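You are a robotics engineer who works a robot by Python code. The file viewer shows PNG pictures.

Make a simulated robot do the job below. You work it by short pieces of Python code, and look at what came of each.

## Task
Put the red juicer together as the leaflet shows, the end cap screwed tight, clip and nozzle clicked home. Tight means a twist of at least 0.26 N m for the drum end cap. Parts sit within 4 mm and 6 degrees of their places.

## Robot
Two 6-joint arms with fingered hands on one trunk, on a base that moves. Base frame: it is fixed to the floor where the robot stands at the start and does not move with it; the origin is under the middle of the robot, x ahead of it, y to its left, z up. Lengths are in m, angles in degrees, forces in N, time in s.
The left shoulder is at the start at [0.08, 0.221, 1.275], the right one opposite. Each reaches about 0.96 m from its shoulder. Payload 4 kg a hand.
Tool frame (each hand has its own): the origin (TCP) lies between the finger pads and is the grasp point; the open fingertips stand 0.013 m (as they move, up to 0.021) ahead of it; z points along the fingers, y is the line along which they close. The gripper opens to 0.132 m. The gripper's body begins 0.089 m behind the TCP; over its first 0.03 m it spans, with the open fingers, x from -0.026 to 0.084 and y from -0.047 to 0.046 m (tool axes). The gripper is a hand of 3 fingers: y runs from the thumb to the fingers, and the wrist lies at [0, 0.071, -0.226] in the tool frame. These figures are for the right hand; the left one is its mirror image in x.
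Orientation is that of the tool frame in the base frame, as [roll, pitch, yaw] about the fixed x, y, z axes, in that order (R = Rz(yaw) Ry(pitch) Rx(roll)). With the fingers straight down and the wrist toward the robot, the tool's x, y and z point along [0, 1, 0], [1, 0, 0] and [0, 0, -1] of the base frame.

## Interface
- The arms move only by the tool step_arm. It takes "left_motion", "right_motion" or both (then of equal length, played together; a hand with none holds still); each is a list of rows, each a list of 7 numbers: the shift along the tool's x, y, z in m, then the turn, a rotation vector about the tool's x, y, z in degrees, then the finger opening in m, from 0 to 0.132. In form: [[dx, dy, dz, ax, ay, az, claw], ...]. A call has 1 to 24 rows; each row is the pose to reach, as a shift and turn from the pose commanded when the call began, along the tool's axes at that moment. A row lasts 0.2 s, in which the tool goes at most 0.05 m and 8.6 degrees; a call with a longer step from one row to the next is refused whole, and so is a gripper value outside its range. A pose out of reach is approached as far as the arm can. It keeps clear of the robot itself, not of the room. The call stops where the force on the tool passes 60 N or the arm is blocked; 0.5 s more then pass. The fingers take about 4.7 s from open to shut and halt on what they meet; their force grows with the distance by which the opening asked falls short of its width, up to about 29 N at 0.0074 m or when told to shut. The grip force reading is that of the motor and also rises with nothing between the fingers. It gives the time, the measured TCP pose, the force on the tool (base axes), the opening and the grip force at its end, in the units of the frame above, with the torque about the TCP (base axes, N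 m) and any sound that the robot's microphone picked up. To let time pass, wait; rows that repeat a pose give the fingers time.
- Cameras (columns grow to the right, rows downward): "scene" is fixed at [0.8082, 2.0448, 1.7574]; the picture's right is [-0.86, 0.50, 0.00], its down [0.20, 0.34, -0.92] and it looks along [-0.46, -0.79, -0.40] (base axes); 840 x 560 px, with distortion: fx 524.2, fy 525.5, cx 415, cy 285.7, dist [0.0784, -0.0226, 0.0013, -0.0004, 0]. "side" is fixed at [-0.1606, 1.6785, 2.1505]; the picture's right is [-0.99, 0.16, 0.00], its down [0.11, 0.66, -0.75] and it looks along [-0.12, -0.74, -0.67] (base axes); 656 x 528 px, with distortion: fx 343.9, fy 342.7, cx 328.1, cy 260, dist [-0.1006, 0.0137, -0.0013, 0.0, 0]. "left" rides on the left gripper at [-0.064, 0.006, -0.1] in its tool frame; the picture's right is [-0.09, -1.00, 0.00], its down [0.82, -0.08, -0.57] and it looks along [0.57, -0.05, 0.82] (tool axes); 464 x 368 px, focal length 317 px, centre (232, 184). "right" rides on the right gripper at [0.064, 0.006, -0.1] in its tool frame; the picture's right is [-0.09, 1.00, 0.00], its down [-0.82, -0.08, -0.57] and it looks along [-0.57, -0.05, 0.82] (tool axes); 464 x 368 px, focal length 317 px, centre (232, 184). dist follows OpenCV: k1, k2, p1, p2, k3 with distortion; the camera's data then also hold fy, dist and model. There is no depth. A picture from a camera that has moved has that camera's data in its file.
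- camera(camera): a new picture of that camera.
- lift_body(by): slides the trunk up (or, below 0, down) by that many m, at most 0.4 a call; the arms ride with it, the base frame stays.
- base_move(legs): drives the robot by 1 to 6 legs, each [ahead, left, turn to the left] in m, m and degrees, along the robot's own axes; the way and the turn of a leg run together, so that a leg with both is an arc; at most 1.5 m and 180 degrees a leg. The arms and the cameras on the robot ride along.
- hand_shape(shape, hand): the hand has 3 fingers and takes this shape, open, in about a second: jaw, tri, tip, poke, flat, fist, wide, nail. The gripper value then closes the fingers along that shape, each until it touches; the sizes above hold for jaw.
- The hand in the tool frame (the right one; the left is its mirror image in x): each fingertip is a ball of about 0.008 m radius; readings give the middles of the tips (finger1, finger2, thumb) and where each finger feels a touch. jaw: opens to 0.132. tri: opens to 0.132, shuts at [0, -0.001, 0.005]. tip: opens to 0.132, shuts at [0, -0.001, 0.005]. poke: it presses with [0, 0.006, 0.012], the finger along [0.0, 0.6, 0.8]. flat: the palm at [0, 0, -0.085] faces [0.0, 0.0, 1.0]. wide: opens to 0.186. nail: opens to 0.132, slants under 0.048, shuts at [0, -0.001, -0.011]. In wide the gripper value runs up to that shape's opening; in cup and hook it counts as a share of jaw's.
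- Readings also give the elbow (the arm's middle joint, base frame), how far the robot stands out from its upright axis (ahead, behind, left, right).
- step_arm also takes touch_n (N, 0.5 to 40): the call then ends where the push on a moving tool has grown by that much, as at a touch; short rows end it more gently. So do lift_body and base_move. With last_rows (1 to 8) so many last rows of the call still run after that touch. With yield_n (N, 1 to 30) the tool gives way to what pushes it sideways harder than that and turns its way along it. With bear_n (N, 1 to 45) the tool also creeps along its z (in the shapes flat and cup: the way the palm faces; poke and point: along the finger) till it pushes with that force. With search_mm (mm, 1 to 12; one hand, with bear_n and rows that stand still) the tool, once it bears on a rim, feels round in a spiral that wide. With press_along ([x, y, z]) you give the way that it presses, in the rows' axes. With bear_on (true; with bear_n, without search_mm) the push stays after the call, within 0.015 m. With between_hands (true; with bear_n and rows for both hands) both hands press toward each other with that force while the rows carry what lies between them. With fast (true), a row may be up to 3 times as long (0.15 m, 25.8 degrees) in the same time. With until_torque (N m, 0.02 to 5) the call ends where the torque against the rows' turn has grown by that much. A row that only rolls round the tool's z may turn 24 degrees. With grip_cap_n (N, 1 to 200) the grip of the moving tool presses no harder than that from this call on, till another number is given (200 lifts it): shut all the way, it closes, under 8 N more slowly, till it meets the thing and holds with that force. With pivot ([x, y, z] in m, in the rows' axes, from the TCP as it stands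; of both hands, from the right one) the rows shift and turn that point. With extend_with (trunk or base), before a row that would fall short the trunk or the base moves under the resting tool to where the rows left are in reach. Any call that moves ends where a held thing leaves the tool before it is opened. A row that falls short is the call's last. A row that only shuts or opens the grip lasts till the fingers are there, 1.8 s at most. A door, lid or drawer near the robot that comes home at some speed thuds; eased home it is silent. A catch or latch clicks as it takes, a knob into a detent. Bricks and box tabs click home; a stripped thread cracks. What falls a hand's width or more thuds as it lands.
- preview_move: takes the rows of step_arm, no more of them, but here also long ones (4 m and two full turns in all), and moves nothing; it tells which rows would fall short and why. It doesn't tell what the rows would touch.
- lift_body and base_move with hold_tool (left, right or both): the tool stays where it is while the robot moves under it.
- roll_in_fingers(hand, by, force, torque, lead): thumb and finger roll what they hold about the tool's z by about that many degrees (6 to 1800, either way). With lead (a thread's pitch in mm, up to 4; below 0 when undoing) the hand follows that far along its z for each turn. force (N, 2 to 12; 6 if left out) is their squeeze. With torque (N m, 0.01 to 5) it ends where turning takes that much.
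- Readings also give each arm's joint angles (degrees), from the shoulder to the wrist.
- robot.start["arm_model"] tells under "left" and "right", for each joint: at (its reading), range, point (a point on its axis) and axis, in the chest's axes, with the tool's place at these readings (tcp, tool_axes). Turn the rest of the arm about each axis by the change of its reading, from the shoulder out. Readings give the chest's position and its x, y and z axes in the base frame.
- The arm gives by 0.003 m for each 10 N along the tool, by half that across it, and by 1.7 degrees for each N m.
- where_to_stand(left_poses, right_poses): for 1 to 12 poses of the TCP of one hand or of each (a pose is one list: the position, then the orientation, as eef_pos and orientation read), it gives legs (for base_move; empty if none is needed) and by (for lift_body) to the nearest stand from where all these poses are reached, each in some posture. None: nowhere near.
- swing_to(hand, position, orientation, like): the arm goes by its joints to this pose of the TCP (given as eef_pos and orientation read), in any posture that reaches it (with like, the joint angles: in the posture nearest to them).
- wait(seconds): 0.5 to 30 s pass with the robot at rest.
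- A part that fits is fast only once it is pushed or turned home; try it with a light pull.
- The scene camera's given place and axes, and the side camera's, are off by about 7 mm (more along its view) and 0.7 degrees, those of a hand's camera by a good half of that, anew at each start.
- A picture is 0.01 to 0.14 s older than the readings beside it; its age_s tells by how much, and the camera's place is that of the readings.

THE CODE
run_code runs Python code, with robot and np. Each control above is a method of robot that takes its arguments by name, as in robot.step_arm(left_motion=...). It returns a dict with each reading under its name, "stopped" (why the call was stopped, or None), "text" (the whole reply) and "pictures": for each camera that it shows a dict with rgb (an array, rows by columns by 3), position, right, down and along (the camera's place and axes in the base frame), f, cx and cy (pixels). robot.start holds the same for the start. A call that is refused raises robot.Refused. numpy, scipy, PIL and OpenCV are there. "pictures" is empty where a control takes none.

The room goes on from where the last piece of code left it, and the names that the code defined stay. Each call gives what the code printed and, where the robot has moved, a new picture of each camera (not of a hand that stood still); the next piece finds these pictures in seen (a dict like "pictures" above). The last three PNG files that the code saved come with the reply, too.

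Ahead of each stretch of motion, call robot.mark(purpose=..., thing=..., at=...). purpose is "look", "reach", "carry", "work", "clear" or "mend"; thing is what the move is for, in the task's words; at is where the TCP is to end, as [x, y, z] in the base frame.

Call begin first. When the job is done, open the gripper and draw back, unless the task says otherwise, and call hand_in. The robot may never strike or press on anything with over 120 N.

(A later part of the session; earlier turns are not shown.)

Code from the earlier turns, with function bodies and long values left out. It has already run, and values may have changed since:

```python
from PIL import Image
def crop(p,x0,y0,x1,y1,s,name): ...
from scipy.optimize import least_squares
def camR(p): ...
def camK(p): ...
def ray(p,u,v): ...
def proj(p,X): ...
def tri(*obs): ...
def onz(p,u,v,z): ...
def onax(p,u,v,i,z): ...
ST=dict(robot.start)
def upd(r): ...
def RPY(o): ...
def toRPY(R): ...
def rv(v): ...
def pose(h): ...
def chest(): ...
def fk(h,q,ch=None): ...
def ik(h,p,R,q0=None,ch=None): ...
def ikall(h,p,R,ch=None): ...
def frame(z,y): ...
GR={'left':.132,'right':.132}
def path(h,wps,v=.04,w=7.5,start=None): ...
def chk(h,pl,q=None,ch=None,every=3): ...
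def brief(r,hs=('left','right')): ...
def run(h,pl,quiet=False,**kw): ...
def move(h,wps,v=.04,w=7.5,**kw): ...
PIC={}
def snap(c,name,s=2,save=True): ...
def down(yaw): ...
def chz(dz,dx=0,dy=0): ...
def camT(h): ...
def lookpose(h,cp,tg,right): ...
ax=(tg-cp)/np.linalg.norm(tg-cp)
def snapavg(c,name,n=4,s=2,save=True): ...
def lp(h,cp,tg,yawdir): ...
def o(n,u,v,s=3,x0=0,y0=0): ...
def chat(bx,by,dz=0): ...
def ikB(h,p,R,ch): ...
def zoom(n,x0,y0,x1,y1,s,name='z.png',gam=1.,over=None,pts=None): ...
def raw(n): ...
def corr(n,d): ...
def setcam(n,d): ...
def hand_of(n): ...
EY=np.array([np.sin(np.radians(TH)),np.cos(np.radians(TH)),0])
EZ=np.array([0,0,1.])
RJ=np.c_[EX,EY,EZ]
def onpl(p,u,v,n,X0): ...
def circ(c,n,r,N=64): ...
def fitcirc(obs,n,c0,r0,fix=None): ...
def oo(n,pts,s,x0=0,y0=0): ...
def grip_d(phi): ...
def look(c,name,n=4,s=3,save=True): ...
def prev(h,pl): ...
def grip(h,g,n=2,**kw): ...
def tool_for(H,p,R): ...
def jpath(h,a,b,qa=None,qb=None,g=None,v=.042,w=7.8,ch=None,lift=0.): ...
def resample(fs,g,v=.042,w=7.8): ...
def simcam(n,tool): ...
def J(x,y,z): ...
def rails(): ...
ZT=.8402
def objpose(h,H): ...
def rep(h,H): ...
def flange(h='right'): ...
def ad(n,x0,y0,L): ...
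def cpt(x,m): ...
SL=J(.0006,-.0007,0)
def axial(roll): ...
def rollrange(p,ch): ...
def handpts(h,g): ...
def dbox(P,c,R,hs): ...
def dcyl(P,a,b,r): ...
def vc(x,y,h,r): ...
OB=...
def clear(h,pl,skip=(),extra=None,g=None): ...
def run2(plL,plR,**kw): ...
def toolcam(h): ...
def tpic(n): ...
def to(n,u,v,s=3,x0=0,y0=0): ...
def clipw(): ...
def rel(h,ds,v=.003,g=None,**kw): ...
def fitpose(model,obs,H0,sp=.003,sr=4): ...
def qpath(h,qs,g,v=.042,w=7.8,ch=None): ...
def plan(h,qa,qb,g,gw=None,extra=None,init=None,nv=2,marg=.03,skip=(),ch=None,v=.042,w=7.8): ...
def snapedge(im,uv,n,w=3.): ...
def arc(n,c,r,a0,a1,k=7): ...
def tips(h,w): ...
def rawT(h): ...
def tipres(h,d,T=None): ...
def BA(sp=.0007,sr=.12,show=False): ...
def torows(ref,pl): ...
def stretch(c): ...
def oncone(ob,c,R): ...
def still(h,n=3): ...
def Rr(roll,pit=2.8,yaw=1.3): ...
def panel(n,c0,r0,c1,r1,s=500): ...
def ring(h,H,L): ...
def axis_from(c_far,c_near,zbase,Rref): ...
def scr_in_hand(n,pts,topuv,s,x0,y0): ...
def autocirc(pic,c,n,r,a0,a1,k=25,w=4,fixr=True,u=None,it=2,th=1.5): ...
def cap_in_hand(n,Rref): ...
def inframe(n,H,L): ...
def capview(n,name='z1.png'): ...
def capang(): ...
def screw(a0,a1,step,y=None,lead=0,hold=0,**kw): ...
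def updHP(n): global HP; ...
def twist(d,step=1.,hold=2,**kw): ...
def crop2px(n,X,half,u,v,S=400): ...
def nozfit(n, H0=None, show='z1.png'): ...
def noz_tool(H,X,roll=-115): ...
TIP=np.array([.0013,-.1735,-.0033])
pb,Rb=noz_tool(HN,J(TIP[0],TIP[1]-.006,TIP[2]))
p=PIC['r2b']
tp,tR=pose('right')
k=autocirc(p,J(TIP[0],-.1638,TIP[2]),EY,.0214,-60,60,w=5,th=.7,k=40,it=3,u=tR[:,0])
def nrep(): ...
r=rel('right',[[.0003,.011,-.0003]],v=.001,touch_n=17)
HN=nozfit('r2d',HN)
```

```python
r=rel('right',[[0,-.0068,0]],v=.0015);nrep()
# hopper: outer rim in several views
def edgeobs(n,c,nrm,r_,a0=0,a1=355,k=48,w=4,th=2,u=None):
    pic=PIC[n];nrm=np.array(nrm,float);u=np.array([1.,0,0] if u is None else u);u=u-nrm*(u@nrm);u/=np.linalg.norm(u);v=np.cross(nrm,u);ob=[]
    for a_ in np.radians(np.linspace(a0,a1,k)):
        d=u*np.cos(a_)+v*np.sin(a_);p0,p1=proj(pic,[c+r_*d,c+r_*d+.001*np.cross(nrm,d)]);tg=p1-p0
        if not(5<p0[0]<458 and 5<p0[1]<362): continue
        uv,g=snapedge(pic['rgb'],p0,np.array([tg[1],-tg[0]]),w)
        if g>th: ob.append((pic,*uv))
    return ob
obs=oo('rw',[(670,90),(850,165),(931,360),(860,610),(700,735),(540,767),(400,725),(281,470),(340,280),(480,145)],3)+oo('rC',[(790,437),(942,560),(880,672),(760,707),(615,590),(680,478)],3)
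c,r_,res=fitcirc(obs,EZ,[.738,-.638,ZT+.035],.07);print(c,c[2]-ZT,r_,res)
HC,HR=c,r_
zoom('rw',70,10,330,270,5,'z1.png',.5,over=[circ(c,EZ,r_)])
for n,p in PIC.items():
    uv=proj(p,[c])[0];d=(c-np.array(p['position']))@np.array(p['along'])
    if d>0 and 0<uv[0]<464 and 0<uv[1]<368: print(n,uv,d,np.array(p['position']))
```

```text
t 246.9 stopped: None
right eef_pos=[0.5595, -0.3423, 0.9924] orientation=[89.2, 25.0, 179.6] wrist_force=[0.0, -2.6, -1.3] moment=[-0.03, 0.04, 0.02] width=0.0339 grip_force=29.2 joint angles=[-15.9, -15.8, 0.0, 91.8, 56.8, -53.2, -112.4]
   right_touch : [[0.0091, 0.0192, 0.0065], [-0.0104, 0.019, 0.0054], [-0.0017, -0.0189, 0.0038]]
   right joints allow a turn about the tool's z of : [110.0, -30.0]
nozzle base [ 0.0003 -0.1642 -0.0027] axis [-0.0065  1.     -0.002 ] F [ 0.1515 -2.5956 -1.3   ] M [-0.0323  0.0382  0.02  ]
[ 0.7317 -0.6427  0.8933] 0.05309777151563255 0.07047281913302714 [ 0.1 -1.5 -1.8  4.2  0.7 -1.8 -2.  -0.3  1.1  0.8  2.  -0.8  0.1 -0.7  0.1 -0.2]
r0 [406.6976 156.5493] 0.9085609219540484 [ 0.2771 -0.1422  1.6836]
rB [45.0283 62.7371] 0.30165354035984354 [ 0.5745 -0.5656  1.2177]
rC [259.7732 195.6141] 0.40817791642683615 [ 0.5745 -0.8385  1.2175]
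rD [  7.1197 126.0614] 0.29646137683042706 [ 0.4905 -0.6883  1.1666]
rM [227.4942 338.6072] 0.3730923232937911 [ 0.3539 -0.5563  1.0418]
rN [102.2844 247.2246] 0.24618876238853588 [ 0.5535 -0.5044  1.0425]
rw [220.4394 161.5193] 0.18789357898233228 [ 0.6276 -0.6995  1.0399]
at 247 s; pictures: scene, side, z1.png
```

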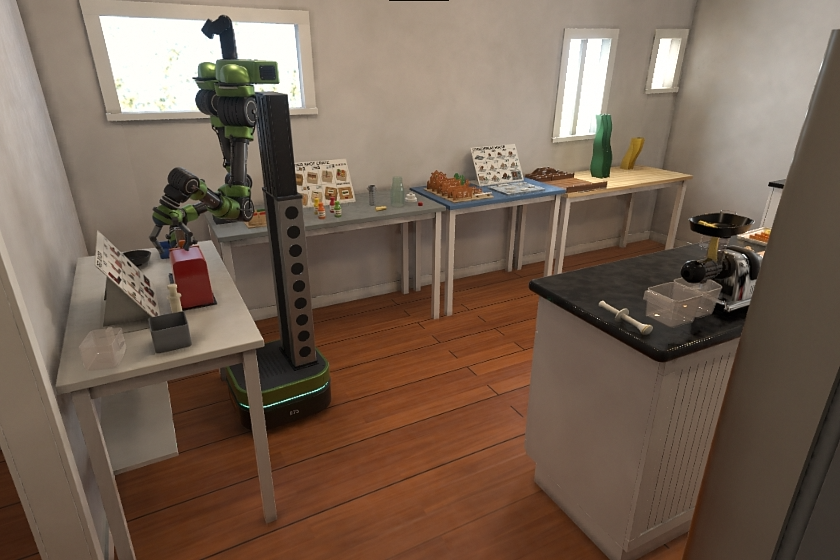

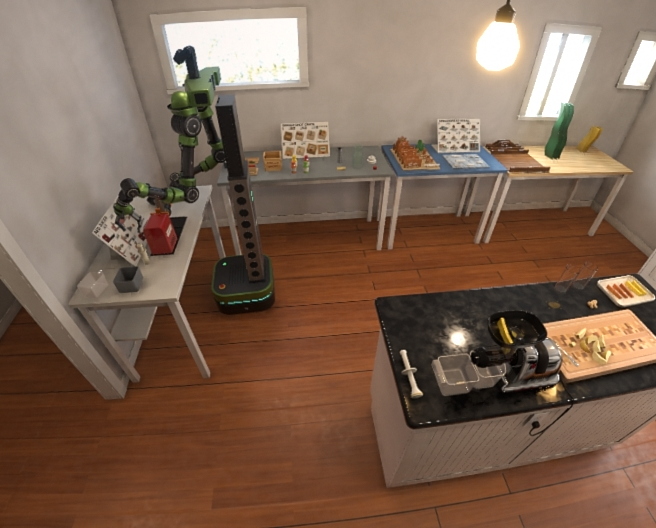

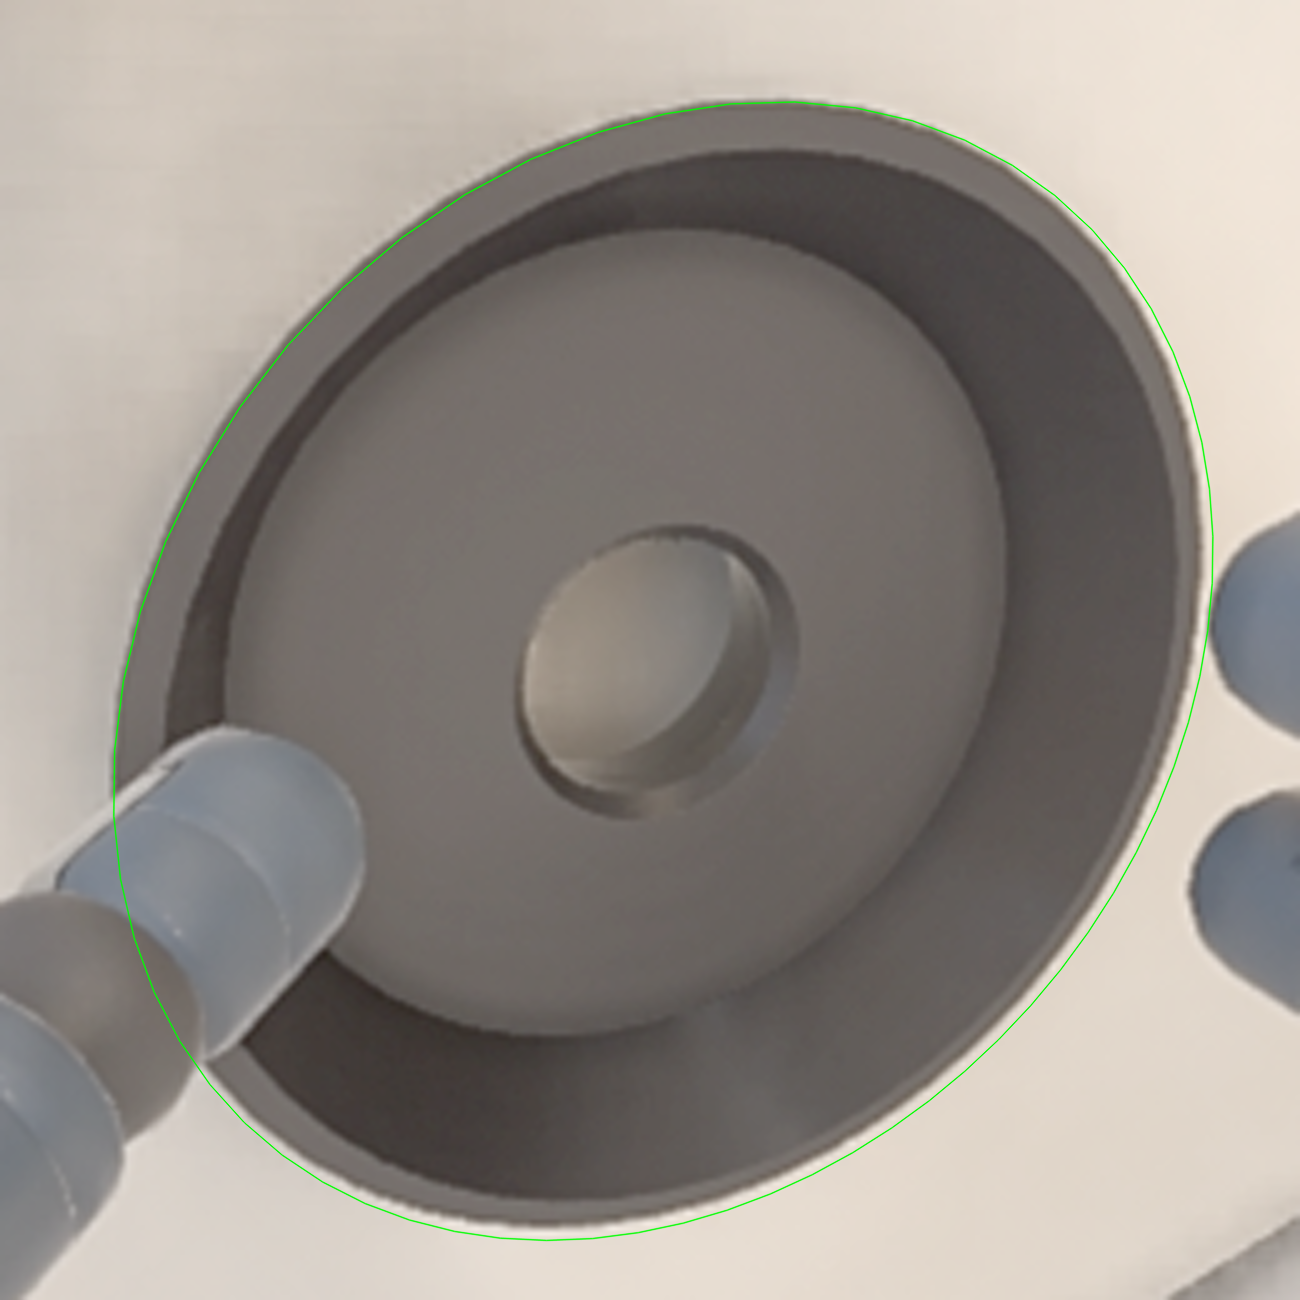

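```python
r=rel('right',[[0,-.005,0]],v=.0012,touch_n=7);nrep()
c,r_=HC,HR
for it in range(3):
    obs=sum([edgeobs(n,c,EZ,r_,w=5 if it==0 else 3,th=8) for n in('rw','rC','rN','rB','rD')],[])
    s=least_squares(lambda x:[(np.linalg.norm(onpl(*ob,EZ,x[:3])-x[:3])-x[3])*1000 for ob in obs],np.r_[c,r_],x_scale=.001,loss='cauchy',f_scale=.5);c,r_=s.x[:3],s.x[3];print(c,c[2]-ZT,r_,np.median(np.abs(s.fun)),len(obs))
HC,HR=c,r_
tl=[zoom('rN',0,160,230,340,3,None,.6,over=[circ(c,EZ,r_)]),zoom('rM',110,188,340,368,3,None,.6,over=[circ(c,EZ,r_),circ([c[0],c[1],ZT],EZ,.025)])]
Image.fromarray(np.hstack(tl)).save('z1.png')
zoom('rw',70,10,330,270,4,'z2.png',.5,over=[circ(c,EZ,r_)])
a=zoom('rr',40,280,160,368,8,None,.8);b=zoom('r2a',80,240,170,328,8,None,.8);Image.fromarray(np.hstack([a,b])).save('z3.png')
```

```text
t 248.7 stopped: stopped in row 5 (right hand): the force on the tool changed by as much as was asked; the commanded pose now lies on the row's line, as far along as the tool got
right eef_pos=[0.5597, -0.3446, 0.9919] orientation=[89.2, 25.0, 179.6] wrist_force=[-0.8, 3.0, -0.9] moment=[0.02, 0.02, 0.03] width=0.0336 grip_force=29.4 joint angles=[-15.7, -15.9, 0.0, 91.8, 56.8, -53.4, -112.6]
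   right_touch : [[0.0089, 0.0192, 0.0056], [-0.0105, 0.018, 0.0052], [-0.0009, -0.0189, 0.0041]]
   right joints allow a turn about the tool's z of : [110.0, -30.0]
   stopped in row 5 (right hand) : the force on the tool changed by as much as was asked; the commanded pose now lies on the row's line, as far along as the tool got
nozzle base [ 0.0006 -0.1665 -0.0032] axis [-0.0065  1.     -0.002 ] F [-0.9734  2.9483 -0.9   ] M [0.0188 0.0211 0.03  ]
[ 0.7342 -0.6406  0.8879] 0.047742697936349665 0.07161943802043956 0.3730396898487809 172
[ 0.7342 -0.6406  0.8879] 0.04765212405360986 0.07164702158388314 0.3847146421971509 177
[ 0.7342 -0.6407  0.8879] 0.047656008436187 0.07164468981001793 0.37632054656555614 177
at 249 s; pictures: scene, side, z1.png, z2.png, z3.png
```

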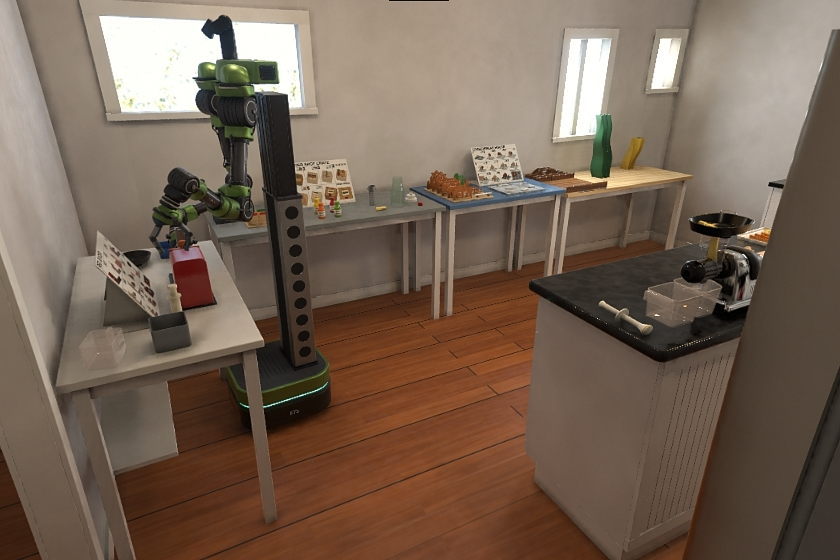

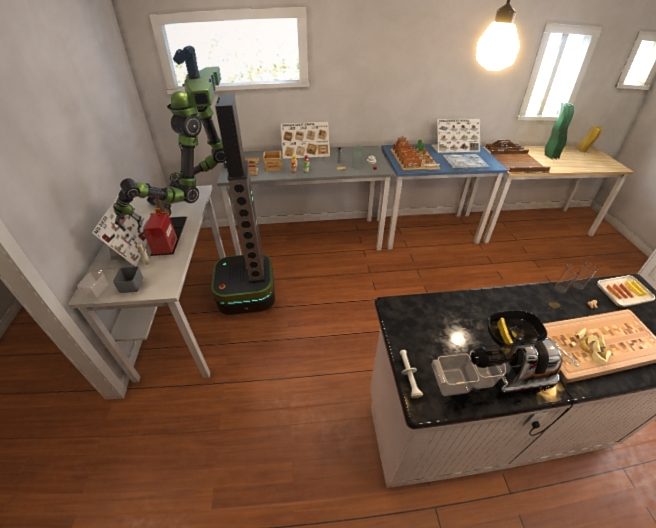

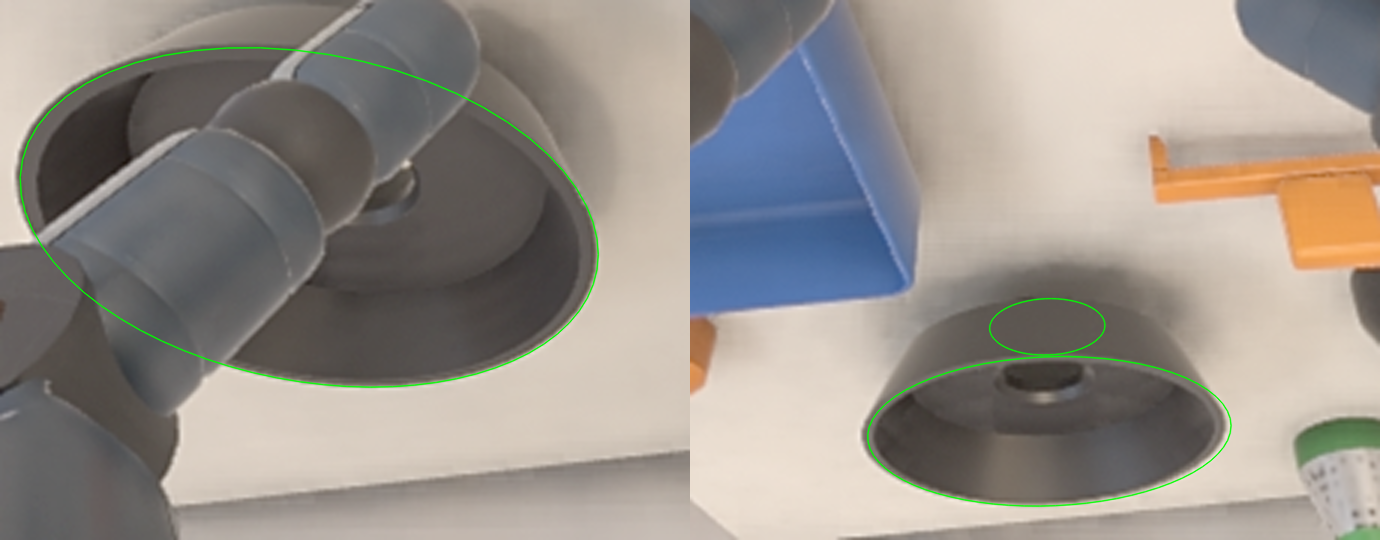

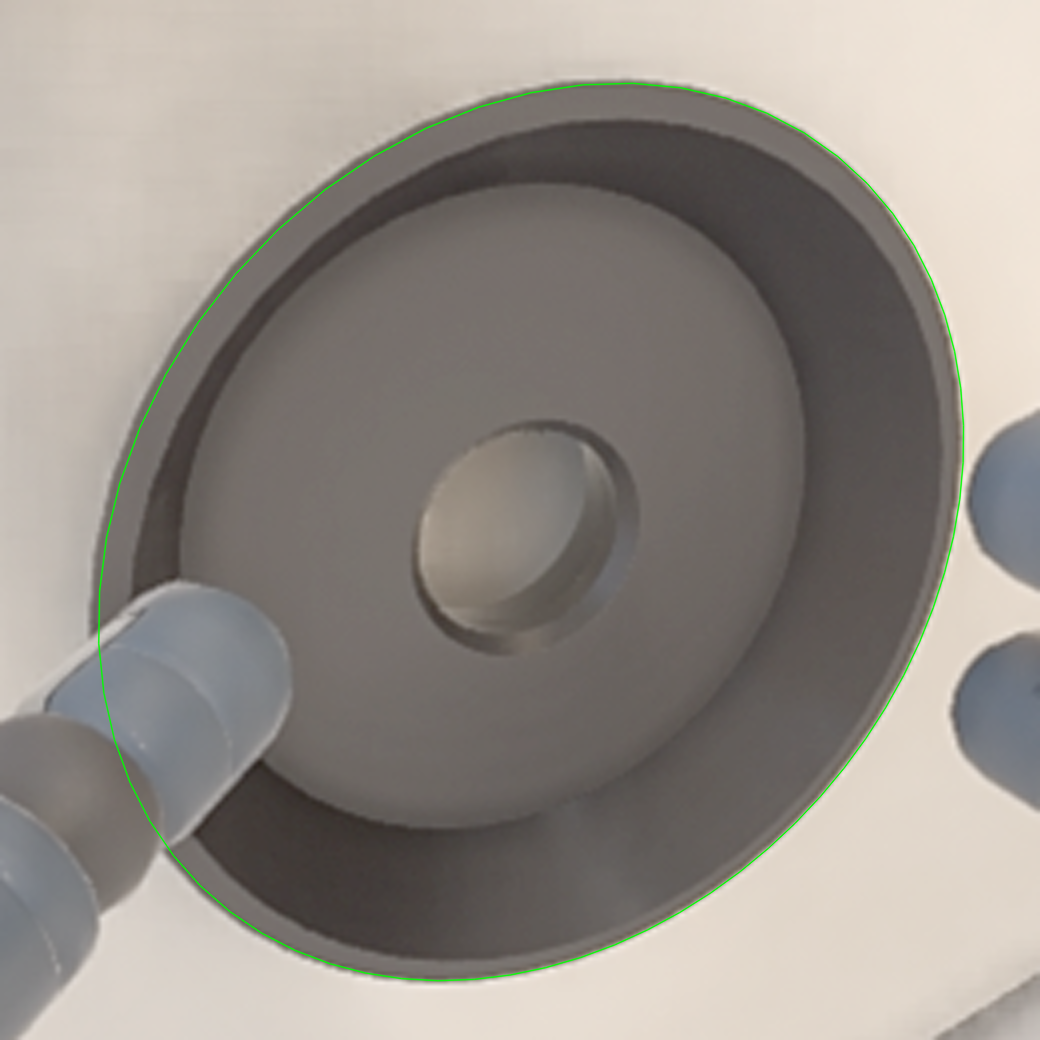

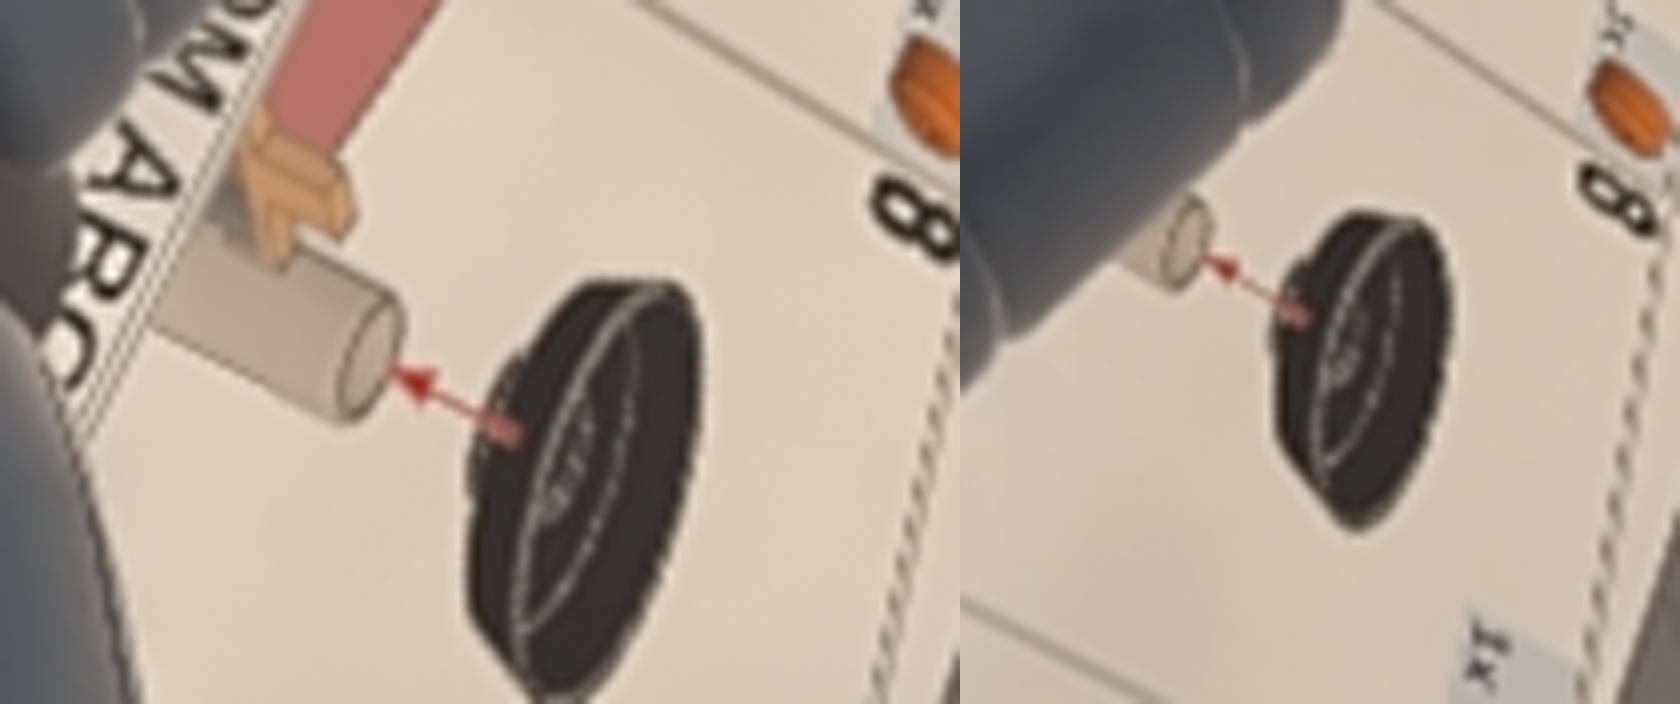

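```python
p=PIC['rw'];cam=np.array(p['position'])
HM={}
for nm,pts in dict(rim=[(615,80),(880,200),(962,440),(850,780),(450,980),(200,885),(92,600),(200,300)],
                   inner=[(615,120),(860,225),(942,460),(820,775),(460,959),(220,860),(134,560),(270,275)],
                   floor=[(540,183),(740,265),(805,450),(700,715),(450,828),(280,775),(180,545),(290,290)],
                   cham=[(545,420),(620,458),(640,515),(600,612),(505,655),(430,615),(411,555),(455,458)]).items():
    ob=oo('rw',pts,4,70,10);c,r_,res=fitcirc(ob,EZ,HC,.05,fix=lambda x:[(x[2]-HC[2])*1e4]);k=autocirc(p,c,EZ,r_,0,355,fixr=False,w=2,th=.5,k=60)
    if nm=='rim': ax=k[0].copy()
    s=((ax-cam)[:2]@(k[0]-cam)[:2])/((k[0]-cam)[:2]@(k[0]-cam)[:2]);c=cam+(k[0]-cam)*s;HM[nm]=(c[2]-ZT,k[1]*s);print(nm,c,HM[nm],k[2:])
CH=J(0,-.051,.113);print(CH)
for dz in(0,.04):
  for yaw in range(165,316,30): print(dz,yaw,ikB('right',HC,down(yaw),chz(dz)),ikB('right',CH+[0,0,.075],down(yaw),chz(dz)),ikB('right',CH+[0,0,.03],down(yaw),chz(dz)))
```

```text
rim [ 0.734  -0.6412  0.8879] (np.float64(0.04765677944210711), np.float64(0.07192456394182133)) (0.09, 60)
inner [ 0.734  -0.6412  0.8879] (np.float64(0.04769913321526309), np.float64(0.06744832499988991)) (0.09, 60)
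floor [ 0.734  -0.6413  0.8638] (np.float64(0.023632973762406695), np.float64(0.056079907780818936)) (0.07, 60)
cham [ 0.7339 -0.6411  0.8646] (np.float64(0.02438755631938827), np.float64(0.020611986031555403)) (0.25, 60)
[ 0.5663 -0.2126  1.1088]
0 165 [[-8, 17, 0, 66, -37, -99, -67]] [] []
0 195 [[-9, 10, 0, 74, -40, -82, -91]] [] []
0 225 [[-7, 5, 0, 81, -34, -63, -119]] [] []
0 255 [[-3, 1, 0, 85, -15, -49, -156]] [[-64, 27, 0, 101, -43, -112, -124]] [[-64, 24, 0, 98, -41, -107, -119]]
0 285 [[3, 1, 0, 85, 15, -49, 156]] [[-62, 23, 0, 108, -28, -100, -146]] [[-62, 19, 0, 105, -28, -94, -143]]
0 315 [[7, 5, 0, 81, 35, -64, 118]] [[-58, 20, 0, 112, -8, -93, -170]] [[-58, 17, 0, 109, -8, -86, -169]]
0.04 165 [[-8, 19, 0, 55, -36, -92, -62]] [] []
0.04 195 [[-9, 12, 0, 65, -41, -76, -86]] [] []
0.04 225 [[-7, 6, 0, 73, -37, -58, -114]] [] []
0.04 255 [[-3, 3, 0, 77, -17, -42, -154]] [[-64, 24, 0, 98, -41, -108, -119]] [[-64, 21, 0, 94, -40, -103, -115]]
0.04 285 [[3, 3, 0, 77, 17, -42, 153]] [[-62, 20, 0, 105, -28, -95, -143]] [[-62, 17, 0, 101, -28, -89, -140]]
0.04 315 [[7, 6, 0, 73, 37, -58, 114]] [[-58, 17, 0, 109, -8, -87, -170]] [[-58, 14, 0, 105, -8, -80, -168]]
at 249 s; pictures: none, as the robot has not moved
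```

```python
HC=np.array([.734,-.6412,ZT+.0477]);OB['hopper']=vc(HC[0],HC[1],.048,.072)
OB['cap']=lambda P:np.minimum(dcyl(P,J(0,-.085,-.002),J(0,-.125,-.002),.038),dcyl(P,J(0,-.125,-.002),J(0,-.192,-.002),.021))
tp,tR=pose('right');pa=tp-.04*EY;qa,e=ik('right',pa,tR)
pb=HC+[0,0,.045];qb,e=ik('right',pb,down(210),[-8,7,0,78,-37,-72,-105]);print(qb,e)
pl1=plan('right',qa,qb,.132,marg=.035);pl0=path('right',[(pa,tR,.09)],v=.02)
robot.mark(purpose='clear',thing='nozzle',at=pa.tolist())
grip('right',.06,1);look('right','r2e',save=False)
r=run('right',pl0)
if not r['stopped']:
    robot.mark(purpose='reach',thing='hopper',at=HC.tolist())
    r=run('right',pl1)
    if not r['stopped']:
        r=upd(robot.hand_shape(shape='wide',hand='right'));brief(r,('right',));print(r['right_fingertips']);GR['right']=r['right_width']
look('right','r2f');zoom('r2e',110,0,350,260,4,'z1.png',.7);
```

```text
[  -8.1854    6.2925    0.       86.9221  -37.4441  -78.7734 -109.15  ] 3.4648391008533575e-08
right 13 rows; clearance {'hopper': (0.031, 12), 'cap': (0.035, 1)}
[[  -7.  -17.    0.   92.   58.  -61. -118.]
 [  -4.   -9.    0.   98.   26.  -66. -117.]
 [  -7.   -0.    0.   99.   -8.  -73. -115.]
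 [  -8.    6.    0.   87.  -37.  -79. -109.]]
[[0.58, -0.39, 0.98], [0.63, -0.44, 0.97], [0.69, -0.5, 0.97], [0.73, -0.56, 0.96], [0.73, -0.64, 0.93]]
t 249.9 stopped: None
right eef_pos=[0.5599, -0.345, 0.9915] orientation=[89.1, 25.0, 179.5] wrist_force=[0.6, 0.1, 0.7] moment=[0.01, 0.0, -0.01] width=0.0593 grip_force=0.0 joint angles=[-15.4, -15.9, 0.0, 91.8, 56.9, -53.5, -112.8]
   left_mean force : [-0.05, 0.01, -0.03]
   right_mean force : [-0.17, 1.02, -0.58]
   right joints allow a turn about the tool's z of : [110.0, -30.0]
[[0.0124, 0.038, 0.0047], [-0.012, 0.0369, 0.0043], [-0.0001, -0.0384, 0.0033]]
t 250.7 stopped: None
right eef_pos=[0.5569, -0.3853, 0.9934] orientation=[89.3, 25.0, 180.0] wrist_force=[-1.4, 0.1, 0.6] moment=[-0.04, 0.01, 0.01] width=0.0892 grip_force=0.0 joint angles=[-6.8, -17.2, 0.0, 93.2, 57.5, -61.0, -118.2]
   right joints allow a turn about the tool's z of : [90.0, -30.0]
t 253.9 stopped: None
right eef_pos=[0.7361, -0.6416, 0.9318] orientation=[-179.9, 0.1, -150.1] wrist_force=[-0.2, 0.7, -0.2] moment=[0.01, 0.0, -0.04] width=0.1311 grip_force=0.0 joint angles=[-8.3, 6.0, 0.0, 87.4, -37.6, -78.8, -108.9]
   right joints allow a turn about the tool's z of : [60.0, -50.0]
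t 254.8 stopped: None
right eef_pos=[0.7363, -0.6416, 0.9314] orientation=[-179.9, 0.0, -150.1] wrist_force=[-0.2, -0.7, -0.1] moment=[-0.03, 0.04, 0.0] width=0.184 grip_force=0.1 joint angles=[-8.3, 6.1, 0.0, 87.2, -37.6, -78.8, -108.9]
[[0.0122, 0.1016, -0.0121], [-0.012, 0.1011, -0.0126], [0.0, -0.1014, -0.0135]]
at 255 s; pictures: scene, right, side, r2f.png, z1.png
```

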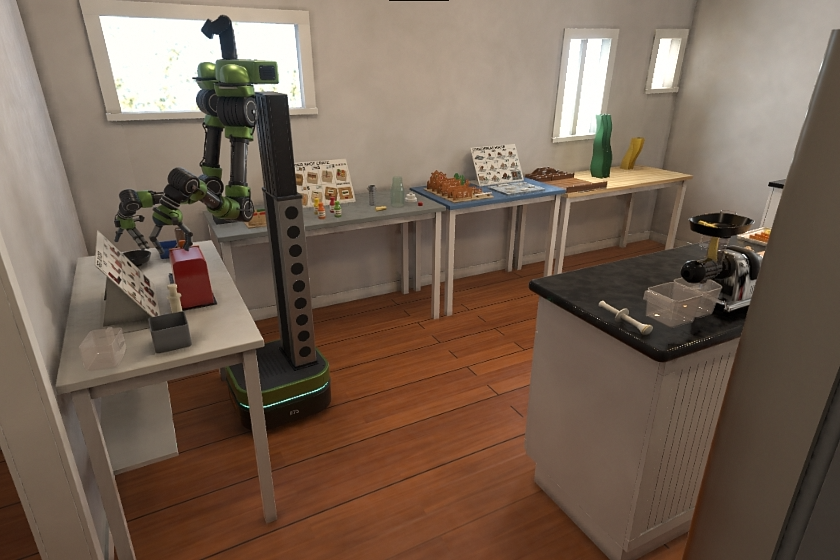

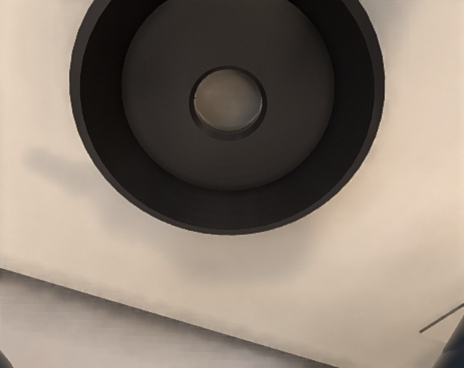

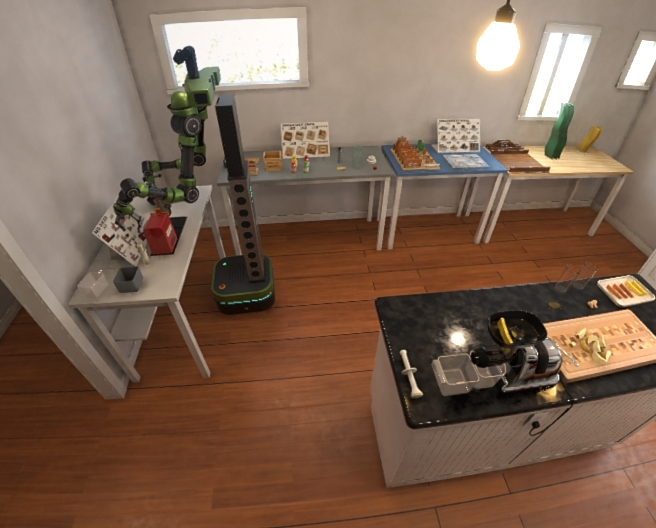

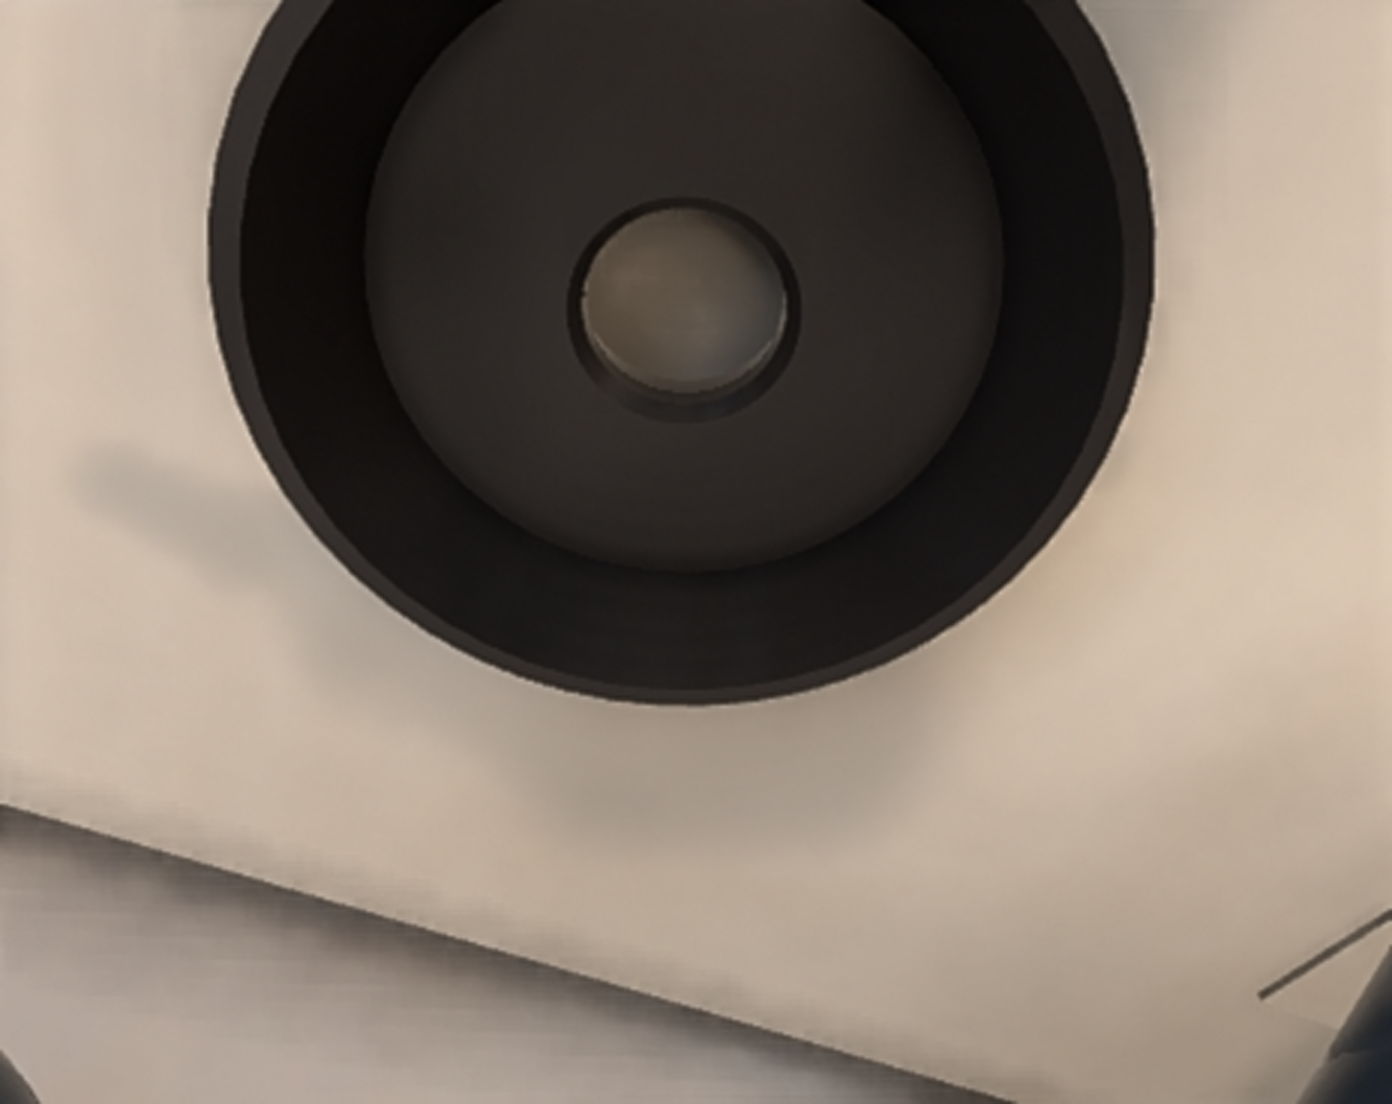

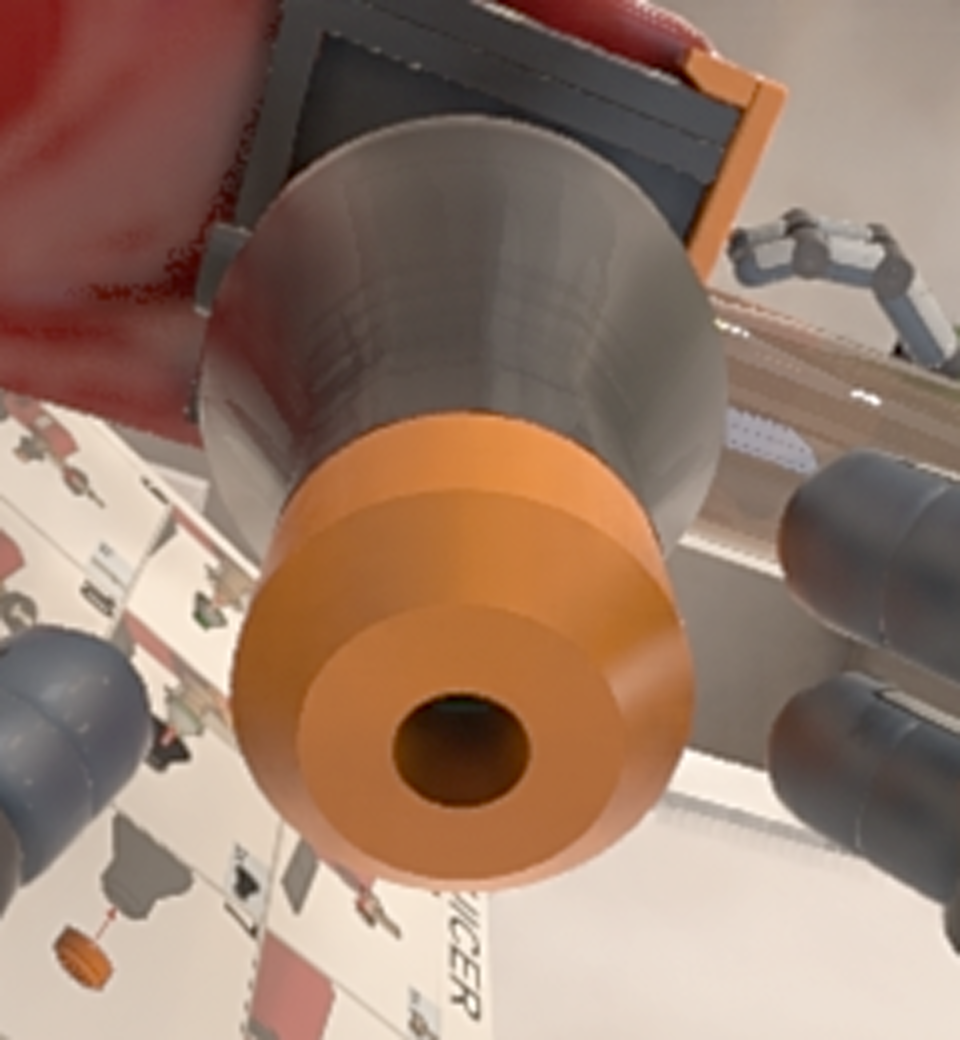

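```python
HCIRC=[(0,.0719,0,355),(0,.06745,0,355),(.0240,.0561,0,355),(.0240,.0207,0,355)]
def revfit(n,C,H0,show='z1.png',th=1.,w0=5,gam=.5,fixaxis=False,crop=(0,0,464,368,3),k=48):
    p=tpic(n);c0,a0=np.array(H0[0]),np.array(H0[1])
    for it in range(4):
        ob=[];u=np.cross([0,1,0],a0);u/=np.linalg.norm(u);v=np.cross(a0,u)
        for z,r_,b0,b1 in C:
            for a_ in np.radians(np.linspace(b0,b1,k)):
                d=u*np.cos(a_)+v*np.sin(a_);t=np.cross(a0,d);X=c0+z*a0+r_*d;p0,p1=proj(p,[X,X+.001*t]);tg=p1-p0
                if not(6<p0[0]<457 and 6<p0[1]<361): continue
                uv,g=snapedge(p['rgb'],p0,np.array([tg[1],-tg[0]]),[w0,3,2,2][it])
                if g>th: ob.append((uv,z,r_))
        def f(x):
            a=a0 if fixaxis else np.array([x[3],x[4],1.]);a=a/np.linalg.norm(a)
            return [(np.linalg.norm(onpl(p,*uv,a,x[:3]+z*a)-x[:3]-z*a)-r_)*1000 for uv,z,r_ in ob]
        s=least_squares(f,np.r_[c0,a0[:2]/a0[2]],x_scale=[.001]*3+[.02]*2,loss='soft_l1',f_scale=.1)
        c0=s.x[:3]
        if not fixaxis: a0=np.array([s.x[3],s.x[4],1.]);a0/=np.linalg.norm(a0)
    print('centre',c0,'tilt',np.degrees(a0[:2]),'res',np.median(np.abs(s.fun)),len(ob))
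    if show: zoom(p,*crop,show,gam,over=[circ(c0+z*a0,a0,r_) for z,r_,_,_ in C])
    return c0,a0
tp,tR=pose('right');HH=revfit('r2f',HCIRC,(tR.T@(HC-tp),EZ),None);hc=tp+tR@HH[0];print(hc,HC)
hc=(hc+HC)/2 if np.linalg.norm(hc-HC)<.004 else HC
r=move('right',[(hc+[0,0,.004],down(210),.158)],v=.014);print(r['right_fingertips'])
look('right','r2g',save=False);tp,tR=pose('right');HH=revfit('r2g',HCIRC,(tR.T@(hc-tp),EZ))
```

```text
centre [ 0.0012 -0.0004  0.0431] tilt [-0.1242  0.0862] res 0.06864155456205029 158
[ 0.7355 -0.6426  0.8883] [ 0.734  -0.6412  0.8879]
t 256.0 stopped: None
right eef_pos=[0.7342, -0.6409, 0.8922] orientation=[180.0, 0.0, -150.1] wrist_force=[0.3, 0.4, 0.1] moment=[0.01, -0.04, 0.0] width=0.1579 grip_force=0.2 joint angles=[-8.3, 6.5, 0.0, 80.0, -38.6, -73.5, -104.7]
   right joints allow a turn about the tool's z of : [80.0, -50.0]
[[0.0121, 0.0855, -0.002], [-0.0124, 0.086, -0.0031], [0.0, -0.086, -0.0029]]
centre [-0.0002 -0.0012  0.0037] tilt [-0.016   0.0986] res 0.07465548231433417 163
at 256 s; pictures: scene, right, side, z1.png
```

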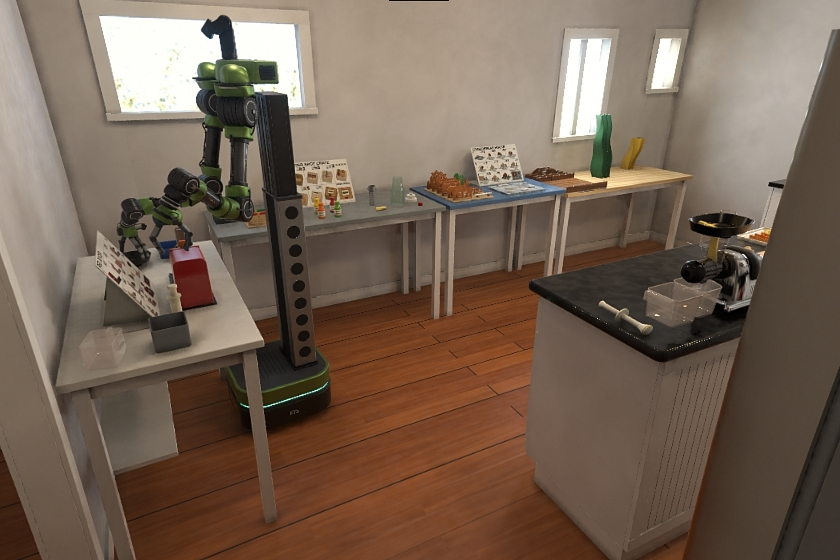

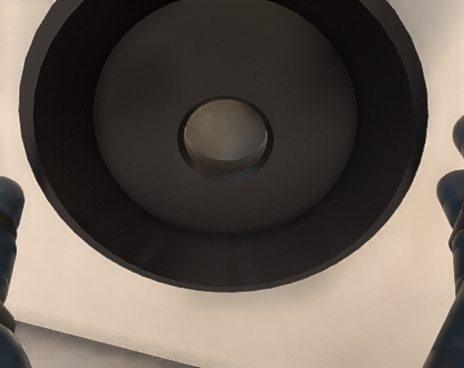

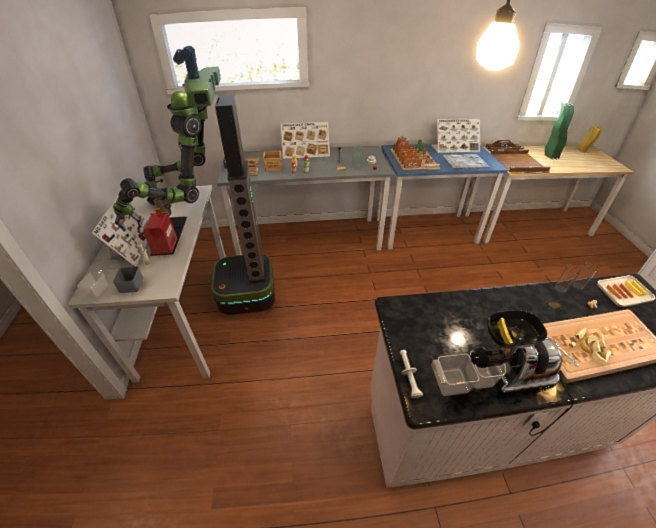

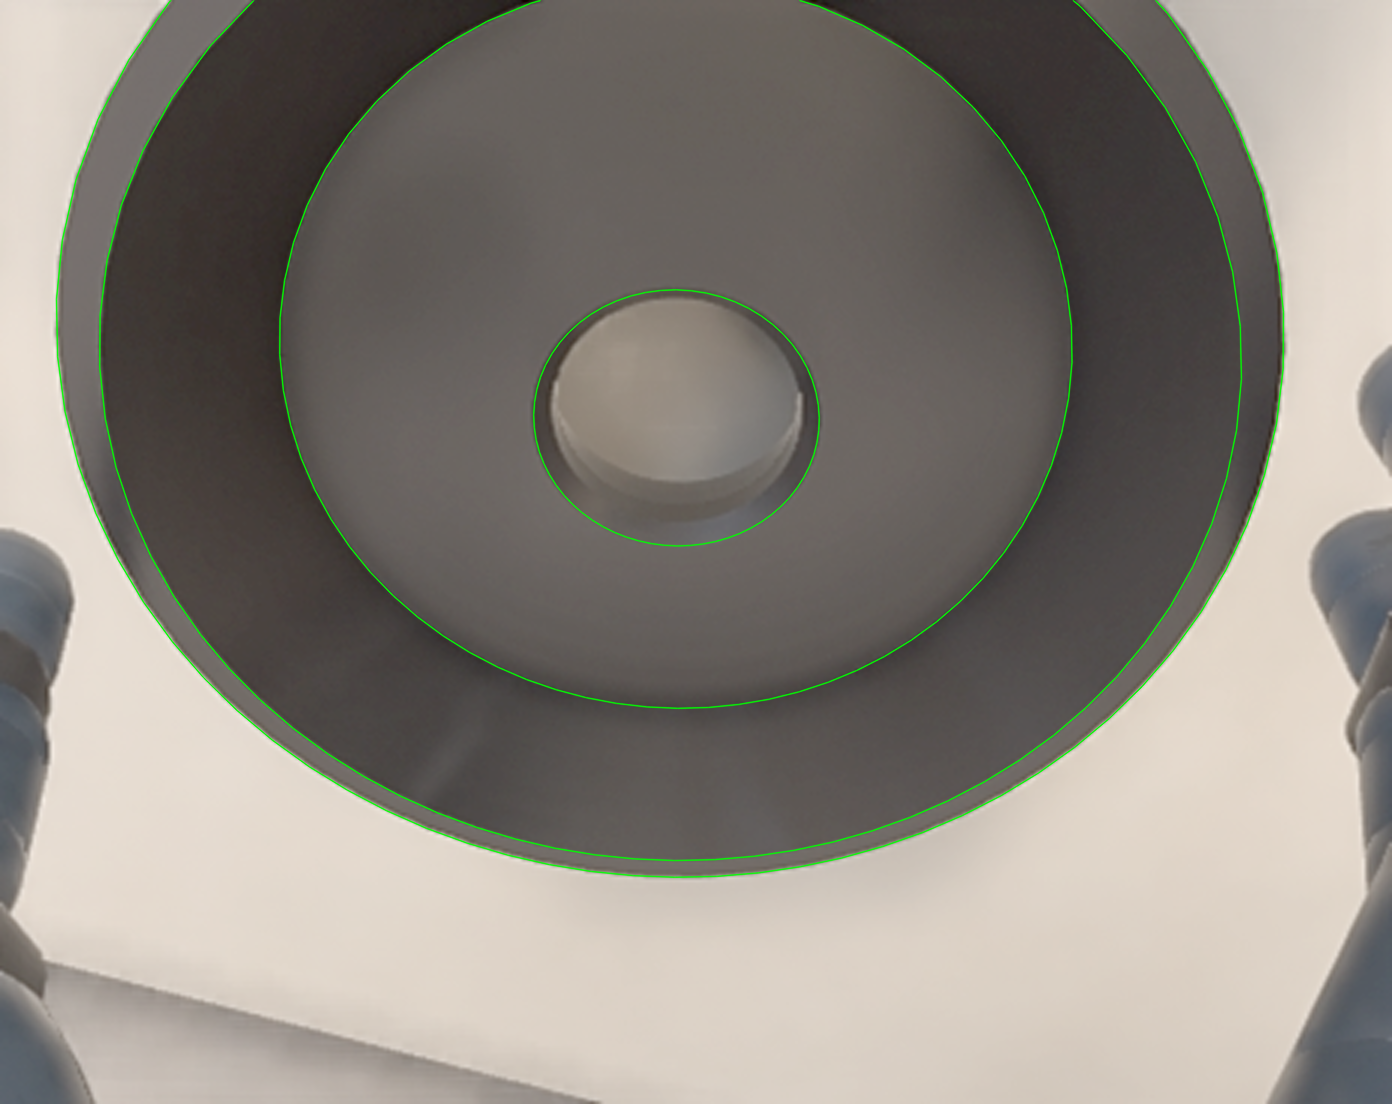

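```python
for uv in [(73,600),(50,690),(48,760),(14,890),(45,975)]: print(onpl(tpic('r2g'),uv[0]/3,uv[1]/3,np.array([1.,0,0]),np.array([-.005,0,0])))
r=upd(robot.step_arm(right_motion=[[0,-.0006,.0045,0,0,0,.158],[0,-.001,.0087,0,0,0,.158]]))
r=grip('right',0.,3,grip_cap_n=16)
look('right','r2h',save=False);HH=revfit('r2h',HCIRC,(np.array([0,0,-.005]),EZ),w0=8)
```

```text
[-0.005  -0.0801  0.0018]
[-0.005  -0.073  -0.0157]
[-0.005  -0.0668 -0.0269]
[-0.005  -0.0606 -0.0431]
[-0.005  -0.0526 -0.0517]
t 258.5 stopped: None
right eef_pos=[0.7354, -0.6421, 0.8842] orientation=[-179.8, 0.1, -150.1] wrist_force=[0.7, -1.2, 3.4] moment=[0.01, -0.03, -0.02] width=0.1351 grip_force=15.5 joint angles=[-8.2, 6.8, 0.0, 78.4, -39.0, -72.4, -103.8]
   left_mean force : [0.3, 0.03, -0.07]
   right_mean force : [-0.15, -0.4, 1.04]
   right_touch : [[0.0092, 0.0726, -0.0039], [-0.0112, 0.0698, -0.0047], [-0.0004, -0.0702, -0.0036]]
   right joints allow a turn about the tool's z of : [100.0, -50.0]
[[0.0119, 0.0776, 0.0027], [-0.0121, 0.0786, 0.0031], [0.0002, -0.0785, 0.002]]
centre [-0.0005  0.0004 -0.0036] tilt [0.0648 0.3295] res 0.10740997013643228 165
at 259 s; pictures: scene, right, side, z1.png
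```

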